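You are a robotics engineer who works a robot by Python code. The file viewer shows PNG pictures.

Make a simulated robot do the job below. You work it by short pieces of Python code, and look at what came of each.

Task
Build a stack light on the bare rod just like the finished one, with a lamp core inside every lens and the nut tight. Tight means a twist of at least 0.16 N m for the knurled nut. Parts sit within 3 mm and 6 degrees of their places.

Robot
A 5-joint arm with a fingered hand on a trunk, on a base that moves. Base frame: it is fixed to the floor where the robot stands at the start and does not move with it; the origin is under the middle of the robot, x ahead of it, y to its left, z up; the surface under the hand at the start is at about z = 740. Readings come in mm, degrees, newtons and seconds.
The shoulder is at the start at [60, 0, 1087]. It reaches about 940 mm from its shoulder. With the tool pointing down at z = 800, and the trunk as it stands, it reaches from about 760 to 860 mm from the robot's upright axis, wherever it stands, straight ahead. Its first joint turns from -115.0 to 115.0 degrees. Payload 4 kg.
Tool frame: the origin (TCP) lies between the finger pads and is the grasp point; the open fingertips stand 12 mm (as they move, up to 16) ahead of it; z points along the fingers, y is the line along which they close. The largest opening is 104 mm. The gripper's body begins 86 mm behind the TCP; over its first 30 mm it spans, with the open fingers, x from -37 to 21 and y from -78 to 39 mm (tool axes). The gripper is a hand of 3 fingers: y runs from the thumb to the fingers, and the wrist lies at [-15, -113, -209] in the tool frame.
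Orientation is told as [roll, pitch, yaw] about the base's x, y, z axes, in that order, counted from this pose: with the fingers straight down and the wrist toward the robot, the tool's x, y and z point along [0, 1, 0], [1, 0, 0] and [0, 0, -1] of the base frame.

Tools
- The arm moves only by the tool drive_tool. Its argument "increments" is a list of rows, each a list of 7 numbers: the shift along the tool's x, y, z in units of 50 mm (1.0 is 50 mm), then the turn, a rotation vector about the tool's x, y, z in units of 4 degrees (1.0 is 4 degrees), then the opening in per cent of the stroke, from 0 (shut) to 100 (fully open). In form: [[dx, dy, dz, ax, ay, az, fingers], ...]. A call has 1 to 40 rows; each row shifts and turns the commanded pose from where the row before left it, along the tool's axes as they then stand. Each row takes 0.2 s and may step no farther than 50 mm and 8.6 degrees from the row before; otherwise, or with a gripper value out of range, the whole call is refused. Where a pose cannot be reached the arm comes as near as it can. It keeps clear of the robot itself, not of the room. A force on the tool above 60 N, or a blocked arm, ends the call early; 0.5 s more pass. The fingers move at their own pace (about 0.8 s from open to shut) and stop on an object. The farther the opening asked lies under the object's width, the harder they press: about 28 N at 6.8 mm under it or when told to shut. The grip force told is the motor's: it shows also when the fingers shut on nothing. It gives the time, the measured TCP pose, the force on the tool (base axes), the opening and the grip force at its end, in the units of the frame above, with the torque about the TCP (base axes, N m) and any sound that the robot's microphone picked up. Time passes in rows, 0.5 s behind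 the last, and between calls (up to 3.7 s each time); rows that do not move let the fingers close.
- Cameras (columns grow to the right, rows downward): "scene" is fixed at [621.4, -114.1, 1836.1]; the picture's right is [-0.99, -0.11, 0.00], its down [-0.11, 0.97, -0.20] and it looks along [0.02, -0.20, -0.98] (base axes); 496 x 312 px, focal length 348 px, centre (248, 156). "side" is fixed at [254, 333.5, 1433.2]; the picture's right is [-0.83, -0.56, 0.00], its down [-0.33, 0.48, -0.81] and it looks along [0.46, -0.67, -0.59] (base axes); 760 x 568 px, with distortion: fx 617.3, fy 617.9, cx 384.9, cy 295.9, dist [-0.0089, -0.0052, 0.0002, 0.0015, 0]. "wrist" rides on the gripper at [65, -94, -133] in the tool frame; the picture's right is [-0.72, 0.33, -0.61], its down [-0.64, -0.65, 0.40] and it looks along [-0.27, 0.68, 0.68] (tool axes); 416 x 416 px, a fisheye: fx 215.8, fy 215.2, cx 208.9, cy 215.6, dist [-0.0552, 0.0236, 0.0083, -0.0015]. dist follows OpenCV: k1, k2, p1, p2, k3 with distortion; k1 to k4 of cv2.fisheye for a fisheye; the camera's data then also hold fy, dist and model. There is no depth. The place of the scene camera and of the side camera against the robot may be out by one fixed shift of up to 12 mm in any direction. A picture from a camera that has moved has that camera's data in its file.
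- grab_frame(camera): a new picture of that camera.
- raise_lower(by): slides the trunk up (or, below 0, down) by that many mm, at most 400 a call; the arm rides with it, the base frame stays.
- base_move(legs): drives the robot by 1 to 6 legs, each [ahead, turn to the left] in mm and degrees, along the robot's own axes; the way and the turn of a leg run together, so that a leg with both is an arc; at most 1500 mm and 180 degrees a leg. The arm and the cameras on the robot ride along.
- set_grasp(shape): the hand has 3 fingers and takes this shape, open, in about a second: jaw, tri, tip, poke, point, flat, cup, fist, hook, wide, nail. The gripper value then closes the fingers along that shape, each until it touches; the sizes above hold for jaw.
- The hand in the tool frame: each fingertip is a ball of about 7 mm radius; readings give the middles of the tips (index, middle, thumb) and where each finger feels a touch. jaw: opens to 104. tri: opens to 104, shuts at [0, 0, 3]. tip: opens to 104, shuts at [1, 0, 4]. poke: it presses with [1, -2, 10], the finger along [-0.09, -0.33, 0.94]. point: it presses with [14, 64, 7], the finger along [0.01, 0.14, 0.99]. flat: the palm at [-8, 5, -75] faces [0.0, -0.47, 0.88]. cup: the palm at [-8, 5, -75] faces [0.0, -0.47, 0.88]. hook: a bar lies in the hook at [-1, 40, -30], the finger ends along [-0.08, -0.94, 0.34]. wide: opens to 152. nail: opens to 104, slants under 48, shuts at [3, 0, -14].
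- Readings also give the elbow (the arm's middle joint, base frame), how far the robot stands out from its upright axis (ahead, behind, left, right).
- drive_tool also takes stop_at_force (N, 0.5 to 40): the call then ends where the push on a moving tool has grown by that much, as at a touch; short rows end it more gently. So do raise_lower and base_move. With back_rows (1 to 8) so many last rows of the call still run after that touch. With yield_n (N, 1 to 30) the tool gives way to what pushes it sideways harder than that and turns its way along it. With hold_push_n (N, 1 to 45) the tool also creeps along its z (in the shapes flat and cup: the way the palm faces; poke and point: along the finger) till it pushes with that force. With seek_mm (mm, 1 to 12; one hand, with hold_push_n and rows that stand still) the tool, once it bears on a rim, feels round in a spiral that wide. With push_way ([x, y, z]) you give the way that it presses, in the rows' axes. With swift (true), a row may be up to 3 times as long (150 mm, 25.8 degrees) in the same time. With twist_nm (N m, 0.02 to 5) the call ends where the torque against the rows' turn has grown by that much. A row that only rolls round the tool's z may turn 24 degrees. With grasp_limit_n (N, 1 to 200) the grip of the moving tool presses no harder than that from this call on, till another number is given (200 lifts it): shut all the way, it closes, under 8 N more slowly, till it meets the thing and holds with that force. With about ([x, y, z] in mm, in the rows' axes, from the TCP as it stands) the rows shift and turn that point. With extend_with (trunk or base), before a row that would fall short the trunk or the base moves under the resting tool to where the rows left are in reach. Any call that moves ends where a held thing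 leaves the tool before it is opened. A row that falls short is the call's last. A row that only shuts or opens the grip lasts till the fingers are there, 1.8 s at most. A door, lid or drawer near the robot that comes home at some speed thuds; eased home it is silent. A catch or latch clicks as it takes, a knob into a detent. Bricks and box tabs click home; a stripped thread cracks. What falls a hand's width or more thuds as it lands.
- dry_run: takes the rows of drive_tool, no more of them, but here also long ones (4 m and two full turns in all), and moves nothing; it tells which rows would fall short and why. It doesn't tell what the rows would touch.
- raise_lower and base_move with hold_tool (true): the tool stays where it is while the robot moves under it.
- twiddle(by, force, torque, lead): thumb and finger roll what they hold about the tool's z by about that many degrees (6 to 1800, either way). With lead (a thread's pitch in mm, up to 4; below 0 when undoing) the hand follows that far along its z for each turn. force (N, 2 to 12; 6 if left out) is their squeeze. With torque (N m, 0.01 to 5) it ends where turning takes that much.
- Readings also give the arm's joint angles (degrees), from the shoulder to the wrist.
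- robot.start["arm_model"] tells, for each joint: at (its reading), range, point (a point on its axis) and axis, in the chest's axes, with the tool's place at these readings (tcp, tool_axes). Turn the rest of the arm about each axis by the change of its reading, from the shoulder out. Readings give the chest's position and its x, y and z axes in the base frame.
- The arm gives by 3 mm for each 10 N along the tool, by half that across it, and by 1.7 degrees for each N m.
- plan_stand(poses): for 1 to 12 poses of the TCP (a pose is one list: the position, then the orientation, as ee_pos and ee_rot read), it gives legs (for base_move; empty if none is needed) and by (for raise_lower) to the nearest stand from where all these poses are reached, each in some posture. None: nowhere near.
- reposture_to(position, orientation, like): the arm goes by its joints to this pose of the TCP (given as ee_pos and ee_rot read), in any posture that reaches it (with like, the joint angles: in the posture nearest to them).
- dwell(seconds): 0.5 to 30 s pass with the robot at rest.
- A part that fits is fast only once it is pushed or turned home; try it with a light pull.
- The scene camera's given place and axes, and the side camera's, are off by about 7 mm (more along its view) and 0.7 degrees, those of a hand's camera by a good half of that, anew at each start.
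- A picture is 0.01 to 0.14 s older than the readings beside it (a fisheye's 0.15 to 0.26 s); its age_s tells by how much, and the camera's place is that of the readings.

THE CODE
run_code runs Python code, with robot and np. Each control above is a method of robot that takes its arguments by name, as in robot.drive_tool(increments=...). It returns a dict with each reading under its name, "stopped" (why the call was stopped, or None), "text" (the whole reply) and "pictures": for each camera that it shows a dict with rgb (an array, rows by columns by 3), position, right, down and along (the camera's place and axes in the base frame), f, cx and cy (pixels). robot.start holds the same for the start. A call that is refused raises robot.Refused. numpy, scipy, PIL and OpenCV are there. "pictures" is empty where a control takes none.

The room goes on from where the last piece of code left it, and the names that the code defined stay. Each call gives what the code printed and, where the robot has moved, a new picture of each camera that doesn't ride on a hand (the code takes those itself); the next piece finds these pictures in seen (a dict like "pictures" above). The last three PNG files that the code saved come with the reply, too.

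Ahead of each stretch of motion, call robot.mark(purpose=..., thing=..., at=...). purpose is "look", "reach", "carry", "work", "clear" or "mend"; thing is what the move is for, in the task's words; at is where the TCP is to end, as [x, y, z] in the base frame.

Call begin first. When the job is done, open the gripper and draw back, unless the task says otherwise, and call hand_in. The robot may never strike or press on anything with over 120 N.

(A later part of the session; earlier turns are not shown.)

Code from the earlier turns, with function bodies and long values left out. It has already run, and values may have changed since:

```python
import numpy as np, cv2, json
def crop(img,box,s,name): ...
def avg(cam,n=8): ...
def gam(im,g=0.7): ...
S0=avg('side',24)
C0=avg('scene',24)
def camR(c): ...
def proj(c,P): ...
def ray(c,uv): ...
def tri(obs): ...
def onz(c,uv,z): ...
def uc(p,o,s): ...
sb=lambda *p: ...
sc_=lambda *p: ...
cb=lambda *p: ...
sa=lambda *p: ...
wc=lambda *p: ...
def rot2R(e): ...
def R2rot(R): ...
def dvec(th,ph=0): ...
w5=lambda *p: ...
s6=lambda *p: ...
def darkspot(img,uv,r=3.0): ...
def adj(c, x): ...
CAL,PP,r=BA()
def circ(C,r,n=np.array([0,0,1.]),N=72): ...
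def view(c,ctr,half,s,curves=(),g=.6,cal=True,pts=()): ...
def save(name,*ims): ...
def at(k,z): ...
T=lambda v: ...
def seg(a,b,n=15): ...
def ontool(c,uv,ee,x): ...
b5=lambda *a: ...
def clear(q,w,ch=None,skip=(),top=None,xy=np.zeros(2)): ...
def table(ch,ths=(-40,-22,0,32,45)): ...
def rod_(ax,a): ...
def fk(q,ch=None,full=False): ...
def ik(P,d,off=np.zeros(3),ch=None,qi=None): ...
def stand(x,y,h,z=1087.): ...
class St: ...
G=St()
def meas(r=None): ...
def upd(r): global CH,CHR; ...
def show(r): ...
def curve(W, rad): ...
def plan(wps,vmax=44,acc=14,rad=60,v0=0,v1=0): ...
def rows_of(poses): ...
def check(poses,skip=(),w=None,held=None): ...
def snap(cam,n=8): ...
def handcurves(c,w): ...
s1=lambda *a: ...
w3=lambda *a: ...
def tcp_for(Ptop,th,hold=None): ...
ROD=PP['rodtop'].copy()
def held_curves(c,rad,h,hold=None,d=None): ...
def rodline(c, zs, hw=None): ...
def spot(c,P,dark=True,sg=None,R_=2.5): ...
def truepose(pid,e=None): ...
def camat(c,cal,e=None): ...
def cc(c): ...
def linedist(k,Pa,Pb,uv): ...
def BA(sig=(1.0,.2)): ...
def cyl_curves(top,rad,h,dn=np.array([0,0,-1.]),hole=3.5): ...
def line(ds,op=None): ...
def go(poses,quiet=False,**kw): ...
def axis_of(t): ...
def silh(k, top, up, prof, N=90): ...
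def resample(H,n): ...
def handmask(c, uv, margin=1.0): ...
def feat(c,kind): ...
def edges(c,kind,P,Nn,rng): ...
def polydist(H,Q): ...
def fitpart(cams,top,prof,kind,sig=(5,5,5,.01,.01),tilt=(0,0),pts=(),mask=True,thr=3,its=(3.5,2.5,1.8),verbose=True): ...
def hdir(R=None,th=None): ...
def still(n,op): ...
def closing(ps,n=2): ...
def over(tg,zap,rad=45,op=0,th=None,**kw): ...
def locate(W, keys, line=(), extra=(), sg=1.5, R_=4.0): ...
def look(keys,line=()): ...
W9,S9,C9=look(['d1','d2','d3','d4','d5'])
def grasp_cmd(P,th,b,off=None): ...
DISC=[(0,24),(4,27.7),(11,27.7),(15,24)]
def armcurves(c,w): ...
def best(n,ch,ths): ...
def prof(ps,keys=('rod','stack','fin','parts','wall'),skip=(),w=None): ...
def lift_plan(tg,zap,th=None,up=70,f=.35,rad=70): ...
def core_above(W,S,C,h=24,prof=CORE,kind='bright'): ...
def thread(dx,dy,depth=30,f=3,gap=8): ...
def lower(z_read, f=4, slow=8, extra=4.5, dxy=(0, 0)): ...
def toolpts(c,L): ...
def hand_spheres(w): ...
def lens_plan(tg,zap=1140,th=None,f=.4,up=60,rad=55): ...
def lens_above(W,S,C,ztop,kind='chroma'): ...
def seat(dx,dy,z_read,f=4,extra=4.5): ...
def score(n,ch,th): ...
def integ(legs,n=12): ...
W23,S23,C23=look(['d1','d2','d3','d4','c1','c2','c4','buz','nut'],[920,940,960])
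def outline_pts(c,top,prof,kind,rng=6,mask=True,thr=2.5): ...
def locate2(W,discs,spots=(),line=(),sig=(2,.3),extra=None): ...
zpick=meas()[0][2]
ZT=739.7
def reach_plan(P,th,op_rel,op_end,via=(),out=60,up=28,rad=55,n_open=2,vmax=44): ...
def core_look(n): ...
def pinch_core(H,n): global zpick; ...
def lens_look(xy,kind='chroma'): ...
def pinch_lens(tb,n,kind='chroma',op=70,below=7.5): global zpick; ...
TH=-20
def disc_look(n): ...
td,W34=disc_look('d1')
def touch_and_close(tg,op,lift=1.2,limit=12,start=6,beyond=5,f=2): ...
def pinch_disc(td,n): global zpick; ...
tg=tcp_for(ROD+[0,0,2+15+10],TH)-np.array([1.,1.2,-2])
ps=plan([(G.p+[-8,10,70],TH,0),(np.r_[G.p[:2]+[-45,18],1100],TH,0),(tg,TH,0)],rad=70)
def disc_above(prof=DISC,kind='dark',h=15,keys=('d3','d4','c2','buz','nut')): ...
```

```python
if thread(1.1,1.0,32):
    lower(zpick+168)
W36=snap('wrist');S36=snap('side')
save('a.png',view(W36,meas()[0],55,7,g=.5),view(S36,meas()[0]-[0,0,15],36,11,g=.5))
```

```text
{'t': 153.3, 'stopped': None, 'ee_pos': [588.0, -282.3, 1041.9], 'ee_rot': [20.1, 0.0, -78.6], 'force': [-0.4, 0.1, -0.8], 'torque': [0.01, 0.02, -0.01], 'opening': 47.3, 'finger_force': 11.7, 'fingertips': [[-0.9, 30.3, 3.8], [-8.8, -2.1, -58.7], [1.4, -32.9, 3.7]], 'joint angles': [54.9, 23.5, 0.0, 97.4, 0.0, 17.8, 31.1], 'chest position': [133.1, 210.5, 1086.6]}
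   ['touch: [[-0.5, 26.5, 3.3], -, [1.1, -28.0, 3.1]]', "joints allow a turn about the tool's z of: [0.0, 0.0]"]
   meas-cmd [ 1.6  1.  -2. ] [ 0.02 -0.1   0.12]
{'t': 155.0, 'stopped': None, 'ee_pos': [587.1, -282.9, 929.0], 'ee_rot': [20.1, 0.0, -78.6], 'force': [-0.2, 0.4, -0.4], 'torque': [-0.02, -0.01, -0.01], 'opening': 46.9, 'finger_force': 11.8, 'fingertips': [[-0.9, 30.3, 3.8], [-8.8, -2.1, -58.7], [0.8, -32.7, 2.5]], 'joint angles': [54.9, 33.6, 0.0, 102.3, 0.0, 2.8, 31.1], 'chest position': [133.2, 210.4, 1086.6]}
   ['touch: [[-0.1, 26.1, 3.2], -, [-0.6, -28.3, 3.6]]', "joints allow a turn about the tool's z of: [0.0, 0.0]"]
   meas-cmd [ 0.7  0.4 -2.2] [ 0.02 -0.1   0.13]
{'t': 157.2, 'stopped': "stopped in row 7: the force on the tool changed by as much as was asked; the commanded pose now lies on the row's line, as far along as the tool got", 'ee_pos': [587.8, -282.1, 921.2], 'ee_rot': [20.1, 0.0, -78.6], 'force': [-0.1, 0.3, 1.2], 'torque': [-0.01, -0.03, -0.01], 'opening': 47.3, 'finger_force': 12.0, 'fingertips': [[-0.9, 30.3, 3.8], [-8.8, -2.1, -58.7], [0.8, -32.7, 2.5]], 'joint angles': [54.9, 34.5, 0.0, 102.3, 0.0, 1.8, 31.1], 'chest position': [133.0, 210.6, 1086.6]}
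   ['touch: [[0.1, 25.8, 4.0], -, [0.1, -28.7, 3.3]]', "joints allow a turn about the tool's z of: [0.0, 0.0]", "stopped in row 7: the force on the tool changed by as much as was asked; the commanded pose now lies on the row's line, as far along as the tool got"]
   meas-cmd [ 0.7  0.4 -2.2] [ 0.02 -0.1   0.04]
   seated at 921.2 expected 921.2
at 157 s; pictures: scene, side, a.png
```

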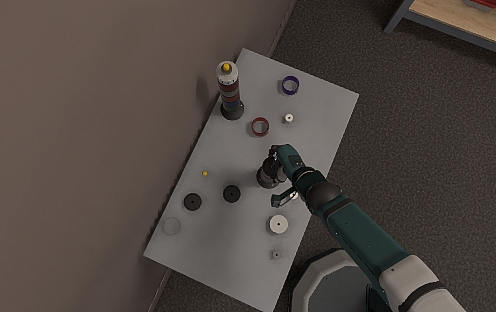

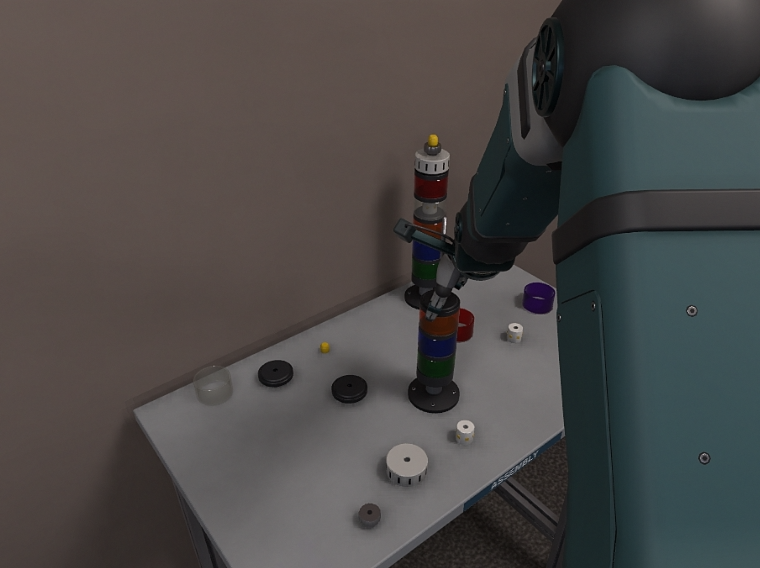

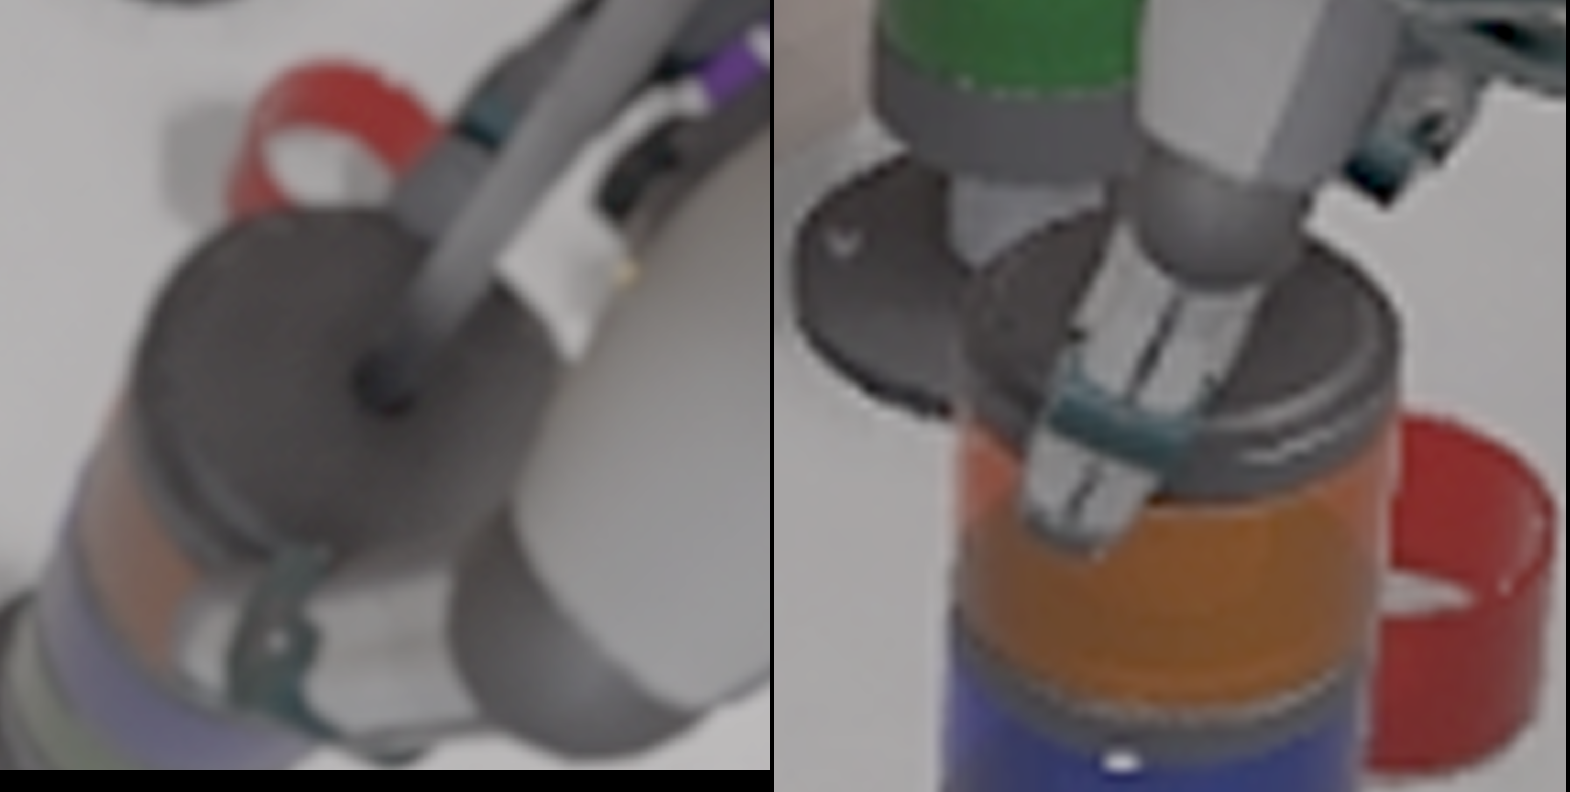

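```python
G.top=924;TH=-24;b=np.array([1.,1.,-2.])
pre=grasp_cmd(at('c2',ZT+55),TH,b)
ps=reach_plan(pre,TH,74,46,via=[(pre+[-6,-10,80],TH,52)],out=72,up=8,rad=45)
prof(ps);o=check(ps[4:])
assert min(v[0] for v in o.values())>15
robot.mark(purpose='reach',thing='lamp core',at=list(at('c2',ZT+19)))
r=go(ps)
H=core_look('c2')
```

```text
[ 587. -282.  923.] -20 74 {'rod': 7, 'stack': 6}
[ 587. -282.  923.] -20 74 {'rod': 7, 'stack': 6}
[ 581. -284.  924.] -20 74 {'rod': 12, 'stack': 8}
[ 564. -287.  926.] -20 74 {'rod': 30, 'stack': 12}
[ 535. -290.  926.] -20 73 {'stack': 30}
[ 509. -275.  911.] -22 65 {}
[ 501. -253.  885.] -23 56 {}
[ 499. -239.  852.] -24 50 {}
[ 501. -235.  823.] -24 48 {}
[ 502. -233.  806.] -24 46 {'parts': 34}
[ 503. -232.  800.] -24 46 {'parts': 28}
7 rows {'rod': (55, 0), 'fin': (209, 0), 'wall': (284, 0), 'stack': (30, 0), 'parts': (28, 6)} maxrot 1.15
{'t': 160.5, 'stopped': None, 'ee_pos': [501.7, -230.3, 795.8], 'ee_rot': [23.9, 0.0, -87.0], 'force': [0.1, -0.5, -0.3], 'torque': [-0.05, 0.0, 0.0], 'opening': 45.3, 'finger_force': 0.1, 'fingertips': [[0.1, 29.0, 4.9], [-9.5, -4.6, -48.0], [-0.6, -31.1, 2.8]], 'joint angles': [59.2, 42.4, 0.0, 121.3, 0.0, -26.8, 36.4], 'chest position': [133.0, 210.6, 1086.6]}
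   ["joints allow a turn about the tool's z of: [0.0, 0.0]"]
   meas-cmd [-1.1  1.6 -4. ] [-0.01  0.1  -0.09]
hole [ 505.3 -228.9  763.7] known [ 505.  -228.6  763.8]
at 160 s; pictures: scene, side, a.png
```

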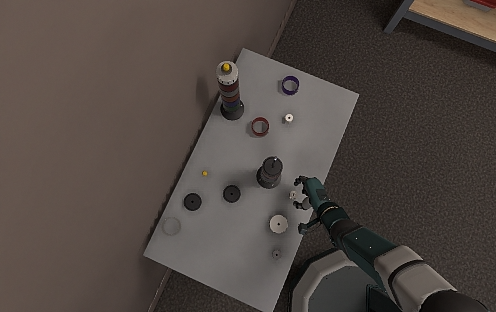

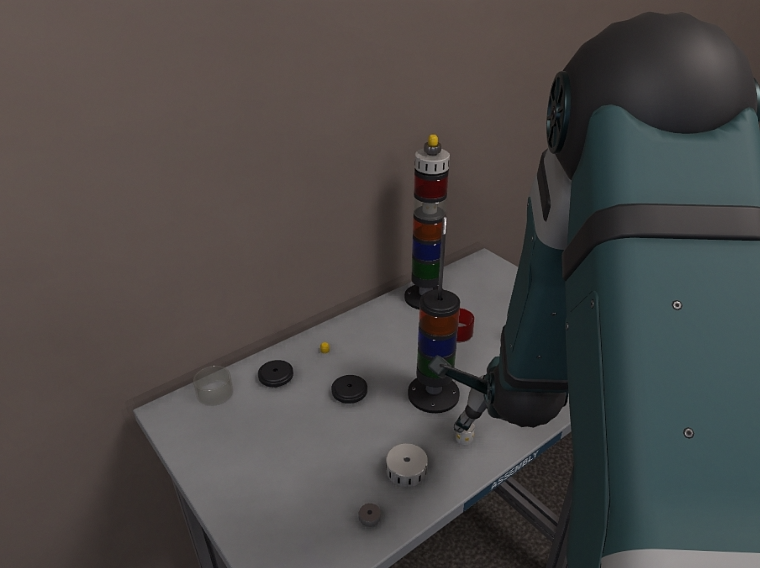

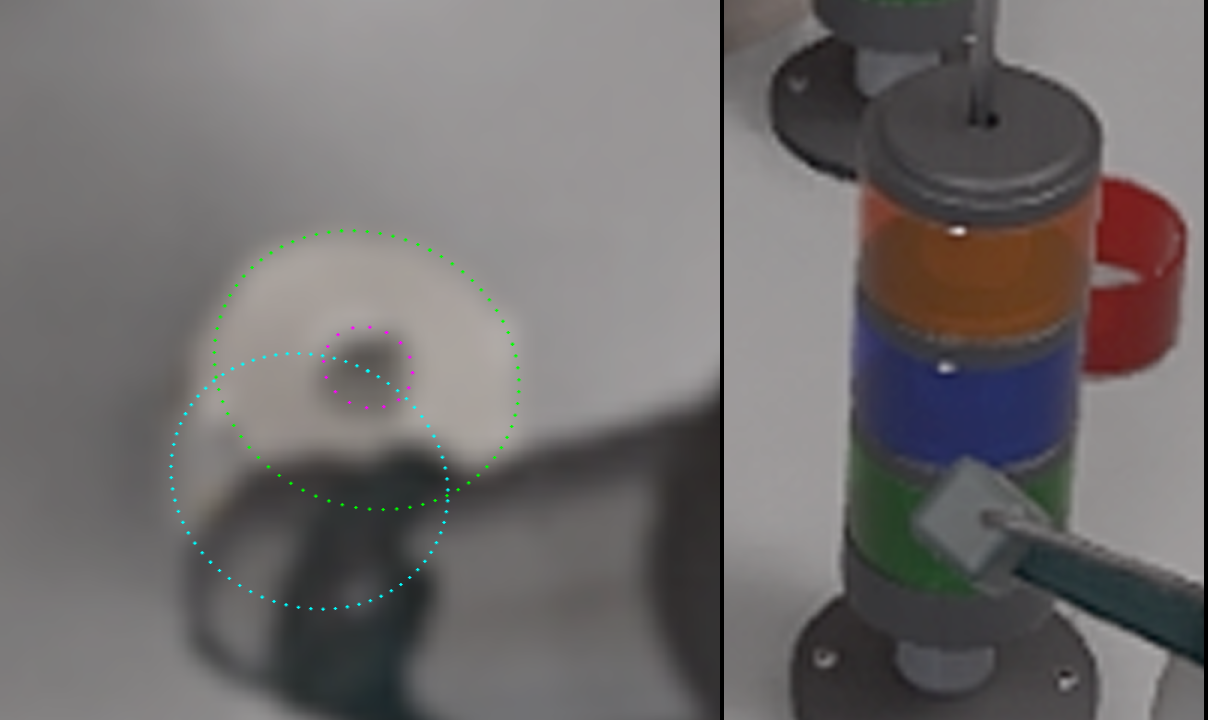

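```python
pinch_core(H,'c2')
tg=tcp_for(ROD+[0,0,2+24+10],TH)-np.array([-.3,.5,-2.5]);print(tg)
ps=lift_plan(tg,1112,f=.08,up=100,rad=55);o=check(ps,w=20,held=(13,19))
assert min(v[0] for v in o.values())>=9
robot.mark(purpose='carry',thing='lamp core',at=[float(tg[0]),float(tg[1]),942.])
r=go(ps)
W37,S37,C37=look(['d3','d4','buz','nut'],[980,965])
t,tl=core_above(W37,S37,C37)
```

```text
{'t': 163.5, 'stopped': None, 'ee_pos': [504.4, -231.8, 760.3], 'ee_rot': [23.8, 0.1, -86.8], 'force': [0.5, 0.6, 0.1], 'torque': [0.03, -0.01, -0.01], 'opening': 18.3, 'finger_force': 10.1, 'fingertips': [[-0.3, 14.4, 4.6], [-8.6, -3.6, -52.8], [1.3, -19.6, 3.2]], 'joint angles': [59.1, 48.4, 0.0, 118.6, 0.0, -30.1, 36.5], 'chest position': [133.1, 210.5, 1086.6]}
   ['mean force: [-0.15, 0.04, 0.18]', 'touch: [[-0.2, 10.4, 4.1], -, [1.6, -14.2, 2.8]]', "joints allow a turn about the tool's z of: [0.0, 0.0]"]
   meas-cmd [-0.7  0.9 -3.5] [ 0.09  0.21 -0.05]
hold: seen [ 3.3 -0.5 -2.3] from tips [ 3.2 -2.6 -2.3]
[ 585.23489613 -282.89520996 1084.70666047]
13 rows {'rod': (24, 12), 'fin': (209, 12), 'wall': (250, 12), 'stack': (48, 4), 'parts': (54, 0), 'held-rod': (14, 12), 'held-fin': (213, 12)} maxrot 0.32
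{'t': 166.5, 'stopped': None, 'ee_pos': [585.3, -283.7, 1080.6], 'ee_rot': [23.8, 0.4, -83.0], 'force': [0.0, -0.6, -0.3], 'torque': [-0.01, 0.02, -0.03], 'opening': 17.2, 'finger_force': 9.8, 'fingertips': [[-0.3, 14.4, 4.6], [-8.6, -1.7, -58.9], [0.5, -18.6, 3.3]], 'joint angles': [55.3, 20.0, 0.0, 96.6, 0.0, 20.7, 36.5], 'chest position': [133.1, 210.5, 1086.6]}
   ['touch: [[0.0, 10.1, 4.0], -, [-0.6, -14.4, 2.6]]', "joints allow a turn about the tool's z of: [0.0, 0.0]"]
   meas-cmd [ 0.1 -0.8 -4.1] [ 0.37  0.25 -0.08]
pose 21 err [-1.92 -0.11 -0.25 -0.01  0.27  0.06] true-cmd [-1.9 -0.9 -4.4] ['d3', 'd4', 'buz', 'nut'] 1 res [-0.1 -0.2  0.5  0.3 -0.3 -0.4  0.2  1.5  0.1]
guess-rod [-1.5 -1.4 34.1]
wrist hole on z [-2.7  0.7 34.1]
scene hole on z [-2.8 -1.3 34.1]
top [ 586.9 -282.  1083.9] tilt [0.1 0.5] edge bias [0.49] n [50] sd [0.62 1.1  0.61 1.1  1.54] cost 5.8
  side: top-rod [ 0.1 -1.4 34.2] bottom-rod [ 0.  -1.6 10.2]
top [ 586.5 -281.3 1084.2] tilt [-0.2  0.5] edge bias [0.5] n [51] sd [0.55 0.88 0.57 1.27 1.89] cost 10.8
  all: top-rod [-0.3 -0.7 34.6] bottom-rod [-0.2 -0.9 10.6]
at 167 s; pictures: scene, side, a.png
```

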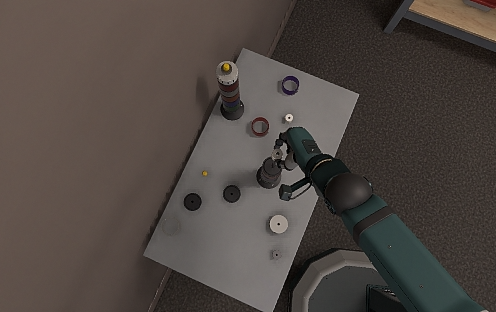

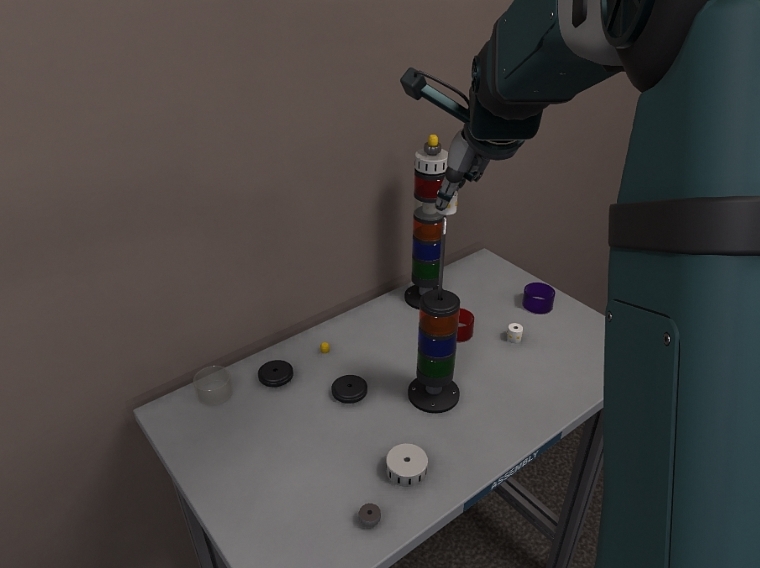

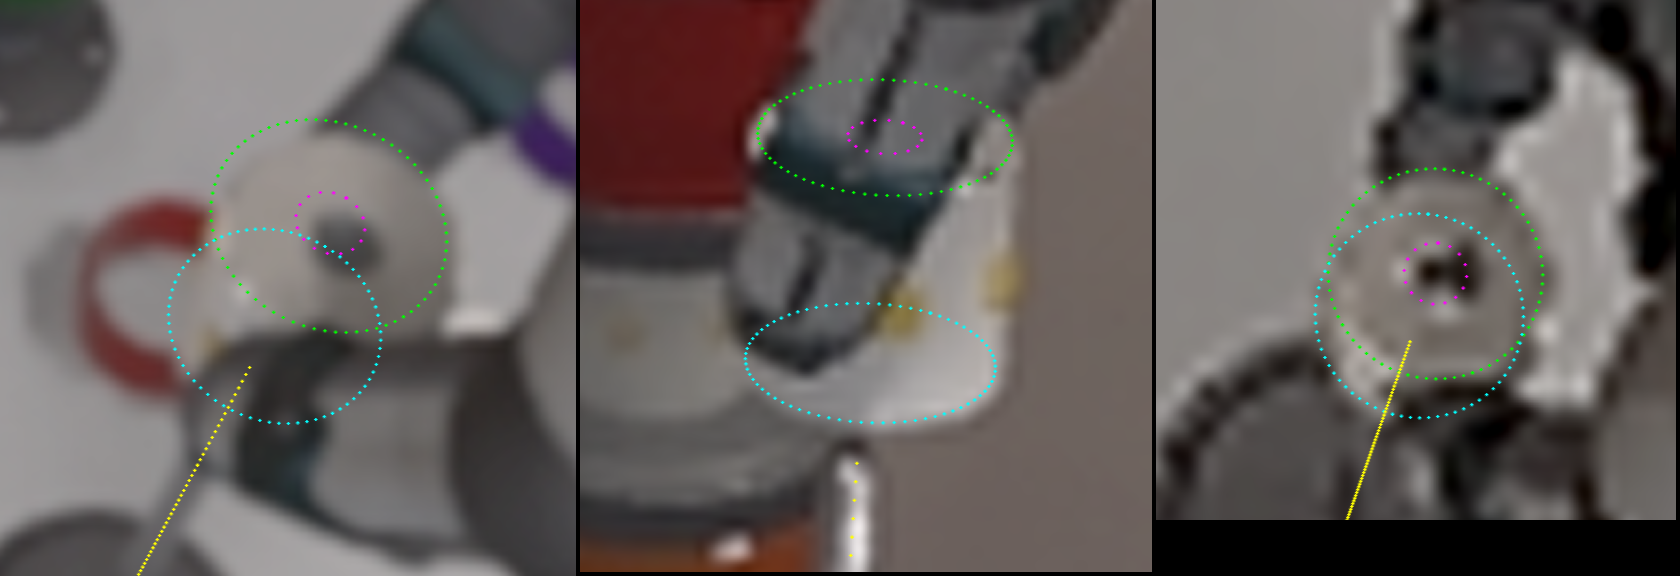

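```python
if thread(1.2,.6,28):
    lower(zpick+182.5,f=3)
W38=snap('wrist');S38=snap('side')
save('a.png',view(W38,meas()[0],55,7,g=.5),view(S38,meas()[0],36,11,g=.5))
# the clear lens in the pictures that I have
ims=[]
t=np.r_[PP['clear'][:2],ZT+31.3]
for c,h,s in((S0,26,8),(W9,34,6),(W23,26,8),(C0,13,16)): ims.append(view(c,t-[0,0,15],h,s,cyl_curves(t,27.3,32.5)[:3:2],g=.9))
save('b.png',*ims);print(t)
```

```text
{'t': 168.5, 'stopped': None, 'ee_pos': [587.4, -282.4, 1053.4], 'ee_rot': [23.9, 0.2, -82.9], 'force': [0.3, -1.4, -0.4], 'torque': [0.02, 0.02, 0.02], 'opening': 16.7, 'finger_force': 9.5, 'fingertips': [[-0.3, 14.4, 4.6], [-8.6, -1.7, -58.9], [0.5, -18.6, 3.3]], 'joint angles': [55.1, 21.8, 0.0, 98.9, 0.0, 16.5, 36.6], 'chest position': [133.1, 210.5, 1086.6]}
   ['touch: [[-0.2, 10.1, 3.9], -, [0.7, -13.4, 3.7]]', "joints allow a turn about the tool's z of: [0.0, 0.0]"]
   meas-cmd [ 1.  -0.1 -3.3] [ 0.19  0.12 -0.1 ]
{'t': 170.4, 'stopped': None, 'ee_pos': [586.3, -282.5, 952.3], 'ee_rot': [23.9, 0.2, -82.9], 'force': [-1.0, -0.2, -0.3], 'torque': [-0.02, -0.03, 0.01], 'opening': 16.7, 'finger_force': 10.0, 'fingertips': [[-0.3, 14.4, 4.6], [-8.6, -1.7, -58.9], [0.5, -18.6, 3.3]], 'joint angles': [55.1, 30.8, 0.0, 103.8, 0.0, 2.5, 36.6], 'chest position': [133.1, 210.5, 1086.6]}
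   ['touch: [[0.0, 10.4, 4.6], -, [0.8, -12.9, 2.8]]', "joints allow a turn about the tool's z of: [0.0, 0.0]"]
   meas-cmd [-0.1 -0.2 -1.8] [ 0.19  0.12 -0.1 ]
{'t': 172.0, 'stopped': "stopped in row 6: the force on the tool changed by as much as was asked; the commanded pose now lies on the row's line, as far along as the tool got", 'ee_pos': [585.6, -282.4, 943.2], 'ee_rot': [24.1, 0.2, -82.9], 'force': [-0.3, 0.5, 0.9], 'torque': [0.01, 0.02, 0.0], 'opening': 16.7, 'finger_force': 10.6, 'fingertips': [[1.3, 14.3, 3.8], [-8.6, -1.7, -58.9], [0.5, -18.6, 3.3]], 'joint angles': [55.1, 31.6, 0.0, 103.9, 0.0, 1.5, 36.6], 'chest position': [133.0, 210.6, 1086.6]}
   ['touch: [[0.2, 9.9, 3.9], -, [2.0, -14.1, 3.0]]', "joints allow a turn about the tool's z of: [0.0, 0.0]", "stopped in row 6: the force on the tool changed by as much as was asked; the commanded pose now lies on the row's line, as far along as the tool got"]
   meas-cmd [-0.1 -0.2 -1.8] [ 0.21 -0.07 -0.06]
   seated at 943.2 expected 942.8
[868.50234102 -90.75073004 771.        ]
at 172 s; pictures: scene, side, a.png, b.png
```

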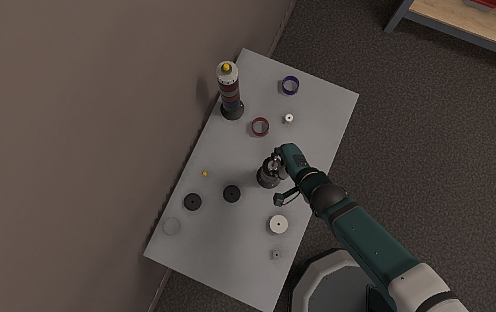

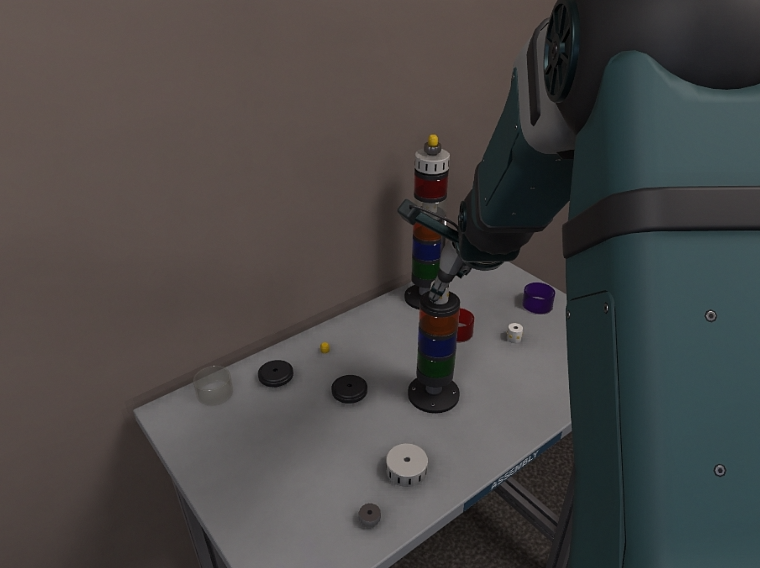

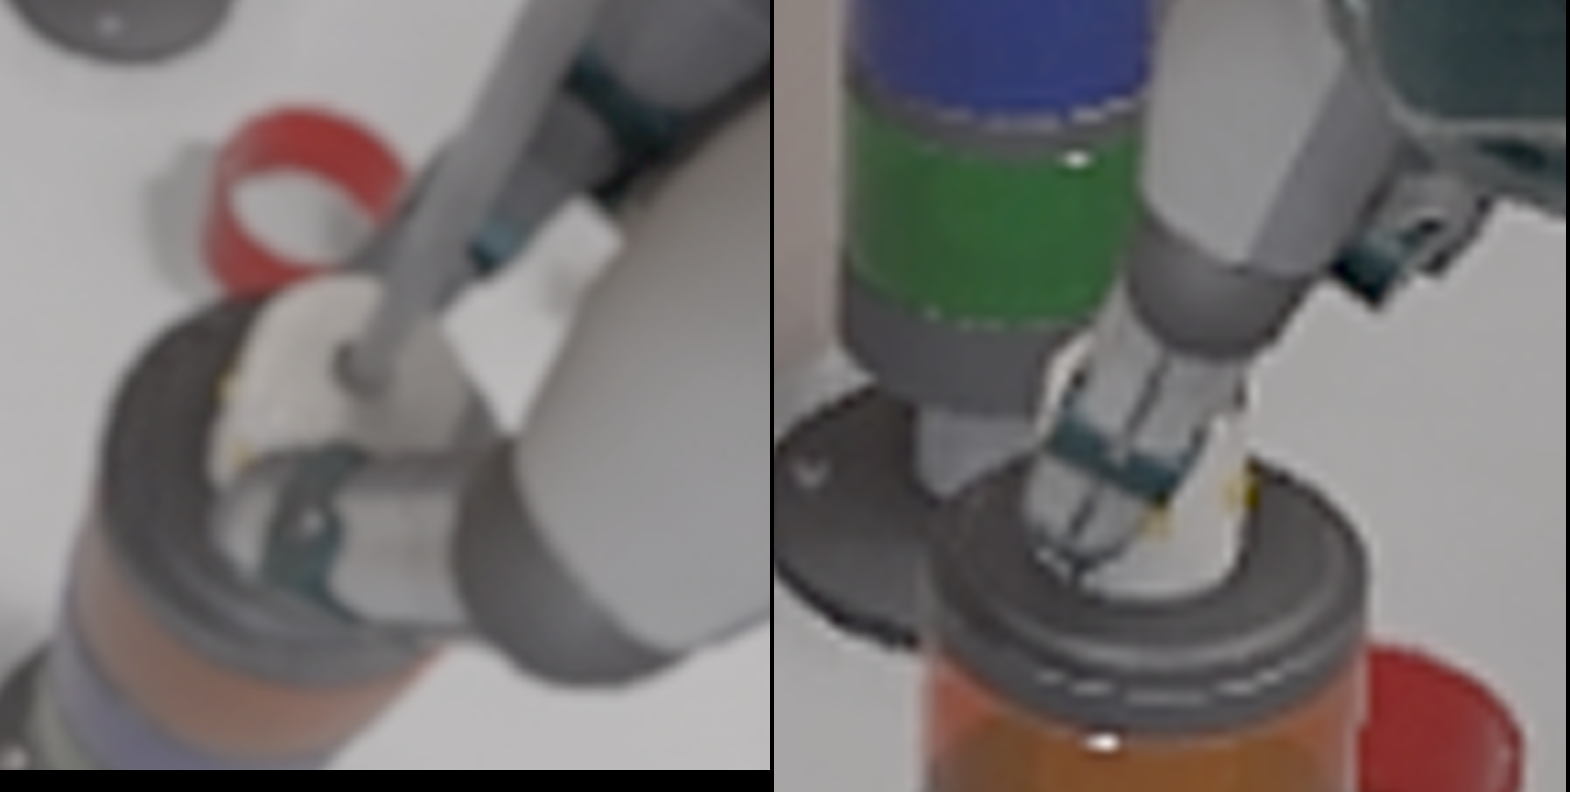

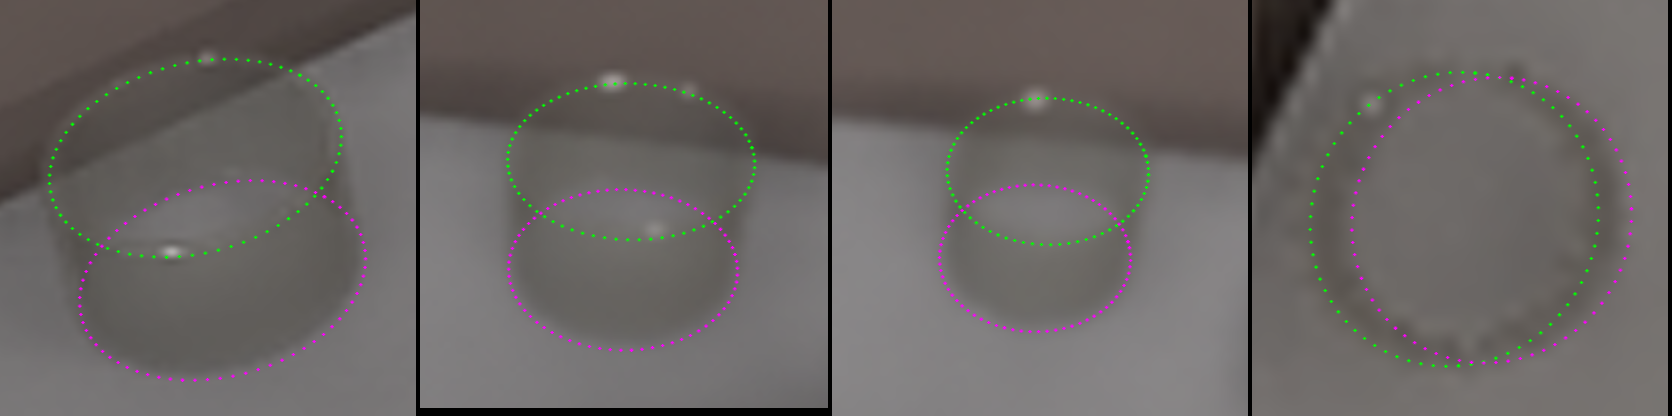

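```python
G.top=924;TH=-31;b=np.array([.5,0,-2.2])
L_clear=np.array([869.,-91.,ZT+32.5])
pre=grasp_cmd(L_clear+[0,0,32],TH,b)
G.op=46
ps=still(2,46)+plan([(G.p-hdir()*10+[0,0,40],G.th,48),(np.r_[G.p[:2]-hdir()[:2]*8,1110],G.th,52),([700,-200,1085],-27,60),(pre+[-22,-4,75],TH,68),(pre,TH,68)],rad=60)
prof(ps)
gr=grasp_cmd(L_clear-[0,0,7.5],TH,b);print(ik(gr,dvec(TH))[2:],clear(ik(gr,dvec(TH))[2],71,skip=G.gone|{'clear'},top=924))
```

```text
[ 586. -282.  945.] -24 46 {'rod': 8, 'stack': 9}
[ 586. -282.  945.] -24 46 {'rod': 8, 'stack': 9}
[ 584. -282.  952.] -24 46 {'rod': 11, 'stack': 17}
[ 581. -283.  972.] -24 47 {'rod': 14, 'stack': 37}
[ 577. -283. 1005.] -24 49 {'rod': 17}
[ 577. -283. 1048.] -24 50 {'rod': 22}
[ 586. -277. 1088.] -24 52 {'rod': 36}
[ 618. -256. 1101.] -25 55 {}
[ 652. -233. 1095.] -26 57 {}
[ 685. -210. 1083.] -27 59 {}
[ 715. -190. 1061.] -27 61 {}
[ 739. -173. 1031.] -28 62 {}
[ 762. -156. 1000.] -29 63 {}
[ 785. -140.  968.] -29 65 {}
[ 808. -124.  936.] -30 66 {}
[ 830. -110.  903.] -31 67 {}
[849. -99. 867.] -31 68 {'wall': 36}
[860. -95. 835.] -31 68 {'wall': 26}
[866. -94. 816.] -31 68 {'parts': 35, 'wall': 21}
[868. -94. 809.] -31 68 {'parts': 29, 'wall': 19}
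(array([27.71577425, 65.72553822, 74.99697463, -7.51469844, 44.93975985]), np.float64(5.828817570664509e-12)) {'rod': np.float64(213.44768934062745), 'fin': np.float64(317.3841851177023), 'wall': np.float64(19.023149064535687), 'stack': np.float64(189.4170943412404), 'parts': np.float64(37.908233949160284)}
at 172 s; pictures: none, as the robot has not moved
```

```python
robot.mark(purpose='reach',thing='clear lens',at=list(gr))
r=go(ps)
W39=snap('wrist',20);S39=snap('side')
def stretch(im):
    g=im.astype(np.float32);lo,hi=np.percentile(g,[8,97]);return np.clip((g-lo)/(hi-lo)*255,0,255).astype(np.uint8)
a=view(W39,L_clear-[0,0,10],45,8,g=.8);b_=view(W39,L_clear-[0,0,10],45,8,cyl_curves(L_clear,27.3,32.5)[:3],g=.8)
save('a.png',stretch(a),stretch(b_));save('b.png',view(W39,(208,208),208,2,g=.6),view(S39,L_clear+[0,0,40],60,6,g=.6))
```

```text
{'t': 177.3, 'stopped': None, 'ee_pos': [867.9, -92.1, 806.1], 'ee_rot': [30.9, 0.2, -61.6], 'force': [-0.4, -0.7, -0.5], 'torque': [0.0, 0.01, 0.0], 'opening': 73.2, 'finger_force': 0.0, 'fingertips': [[0.2, 42.6, 3.7], [-8.1, -4.0, -47.9], [0.1, -42.4, 2.4]], 'joint angles': [27.7, 61.1, 0.0, 77.2, 0.0, -4.8, 45.1], 'chest position': [133.0, 210.5, 1086.6]}
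   ["joints allow a turn about the tool's z of: [0.0, 0.0]"]
   meas-cmd [-0.1  1.7 -3.2] [ 0.13  0.18 -0.19]
at 177 s; pictures: scene, side, a.png, b.png
```

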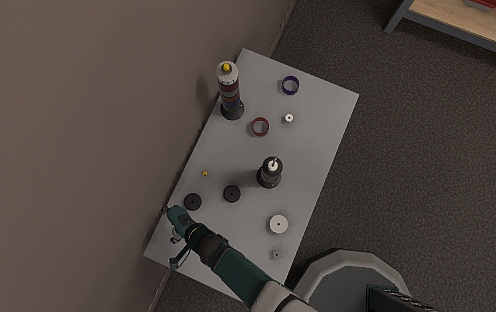

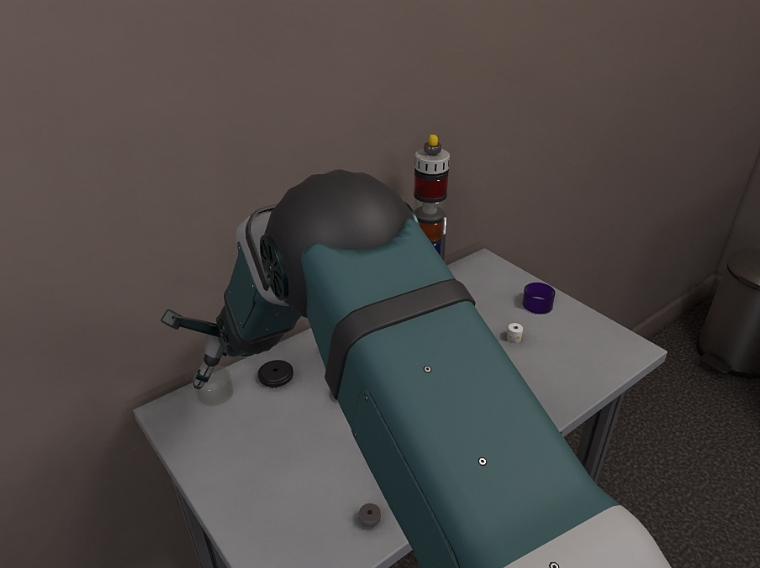

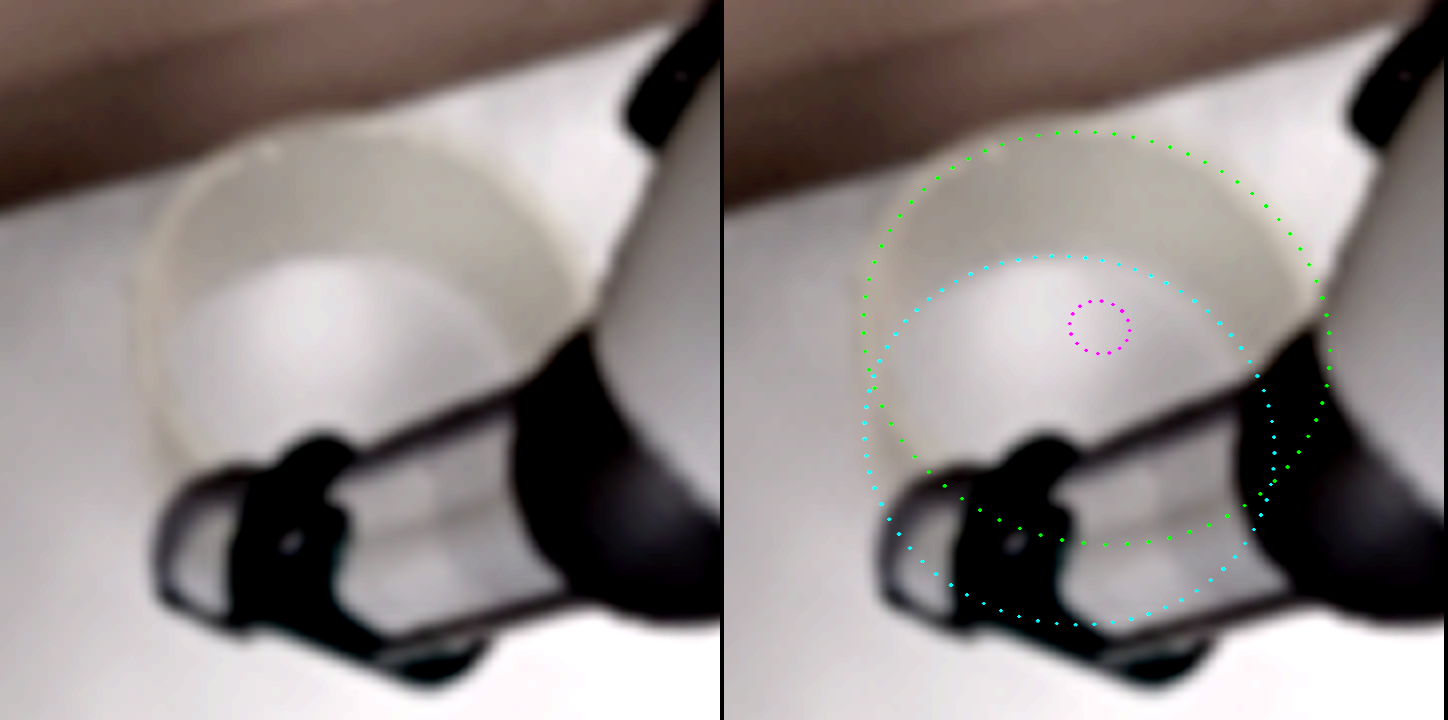

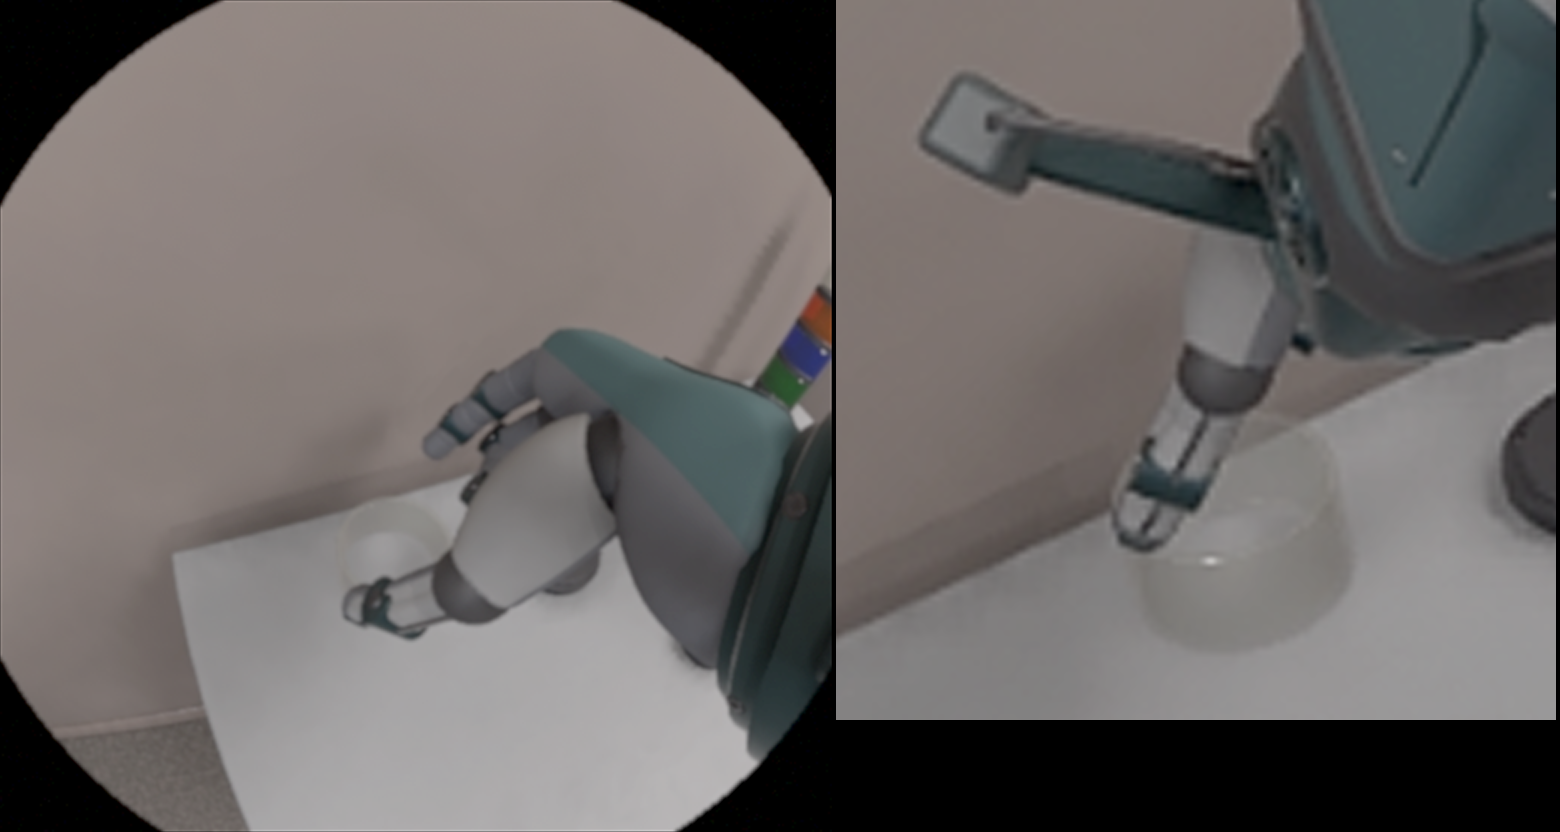

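```python
k=cc(W39);tb=onz(k,proj(k,L_clear)[0]+[-1.2,-1.2],L_clear[2]);print(tb)
Wc=pinch_lens(tb,'clear',kind=None,op=68)
G.hold=G.hold+[0,-.4,0]
BL=np.array([1.,.8,-2.6])
tg=tcp_for(np.r_[ROD[:2],960],TH)-BL;tg[2]=zpick+179+11-BL[2];print(tg)
ps=lens_plan(tg,f=.5,zap=1135);o=check(ps,w=49,skip=['stack'],held=(28,30))
dd=np.array([np.r_[x[0][2],np.hypot(*(x[0]-tg)[:2])] for x in ps]);print(dd.round()[7:19].T)
assert all(z>1097 or d<8 or d>140 for z,d in dd) and o['rod'][0]>8
robot.mark(purpose='carry',thing='clear lens',at=list(tg-[0,0,11]))
r=go(ps)
W40,S40,C40=look(['d3','d4','buz','nut'],[1010,1030])
pt,Rt=truepose(W40['pid']);t=pt+Rt@G.hold;print('guess-rod',(t-ROD).round(1))
cv=cyl_curves(t,27.3,32.5)[:3:2]
save('a.png',stretch(view(W40,t-[0,0,15],50,7,cv+[np.linspace(ROD,np.r_[ROD[:2],t[2]-30],80)],g=.7)),stretch(view(S40,t-[0,0,22],35,10,cv,g=.7)))
save('b.png',stretch(view(W40,t-[0,0,15],50,7,g=.7)),stretch(view(S40,t-[0,0,22],35,10,g=.7)))
```

```text
[870.63934776 -90.93100041 772.2       ]
{'t': 180.2, 'stopped': None, 'ee_pos': [870.4, -93.7, 767.1], 'ee_rot': [30.9, 0.2, -61.6], 'force': [0.2, 0.5, -0.8], 'torque': [-0.01, 0.0, 0.03], 'opening': 48.7, 'finger_force': 10.2, 'fingertips': [[-0.4, 28.8, 3.9], [-7.6, -4.3, -49.9], [-0.7, -35.0, 3.7]], 'joint angles': [27.7, 66.3, 0.0, 74.1, 0.0, -6.9, 45.1], 'chest position': [133.1, 210.6, 1086.6]}
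   ['mean force: [-0.03, -0.21, 0.03]', 'touch: [[0.0, 25.2, 3.4], -, [0.2, -29.4, 3.0]]', "joints allow a turn about the tool's z of: [0.0, 0.0]"]
   meas-cmd [ 0.1  1.7 -3.7] [ 0.13  0.18 -0.16]
hold: seen [ 3.9 -3.1 -3.6] from tips [ 3.9 -3.1 -3.6]
[ 584.33648664 -284.90821354  959.7       ]
20 rows {'rod': (13, 16), 'fin': (190, 16), 'wall': (24, 0), 'parts': (45, 0), 'held-rod': (-26, 19), 'held-fin': (196, 14)} maxrot 0.95
[[1021. 1058. 1095. 1124. 1135. 1135. 1133. 1106. 1064. 1021.  987.  967.]
 [ 236.  215.  193.  162.  121.   78.   36.    4.    0.    0.    0.    0.]]
{'t': 184.6, 'stopped': None, 'ee_pos': [584.4, -284.7, 957.7], 'ee_rot': [30.8, 0.2, -89.3], 'force': [-0.1, 0.0, -0.1], 'torque': [0.05, -0.01, 0.04], 'opening': 47.1, 'finger_force': 9.8, 'fingertips': [[-0.4, 28.8, 3.9], [-8.2, -2.4, -58.1], [0.0, -33.4, 2.6]], 'joint angles': [55.5, 29.7, 0.0, 107.2, 0.0, -3.4, 44.9], 'chest position': [133.0, 210.5, 1086.6]}
   ['touch: [[0.3, 24.5, 4.3], -, [0.3, -28.7, 2.1]]', "joints allow a turn about the tool's z of: [0.0, 0.0]"]
   meas-cmd [ 0.1  0.2 -2. ] [0.2  0.2  0.02]
pose 22 err [-0.99 -0.24 -0.54 -0.02 -0.04  0.02] true-cmd [-0.9 -0.  -2.5] ['d3', 'd4', 'buz'] 2 res [ 0.2  0.  -0.1  0.1 -0.1 -0.2 -0.8  4.9]
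guess-rod [ -1.9  -0.8 -87.3]
at 185 s; pictures: scene, side, a.png, b.png
```

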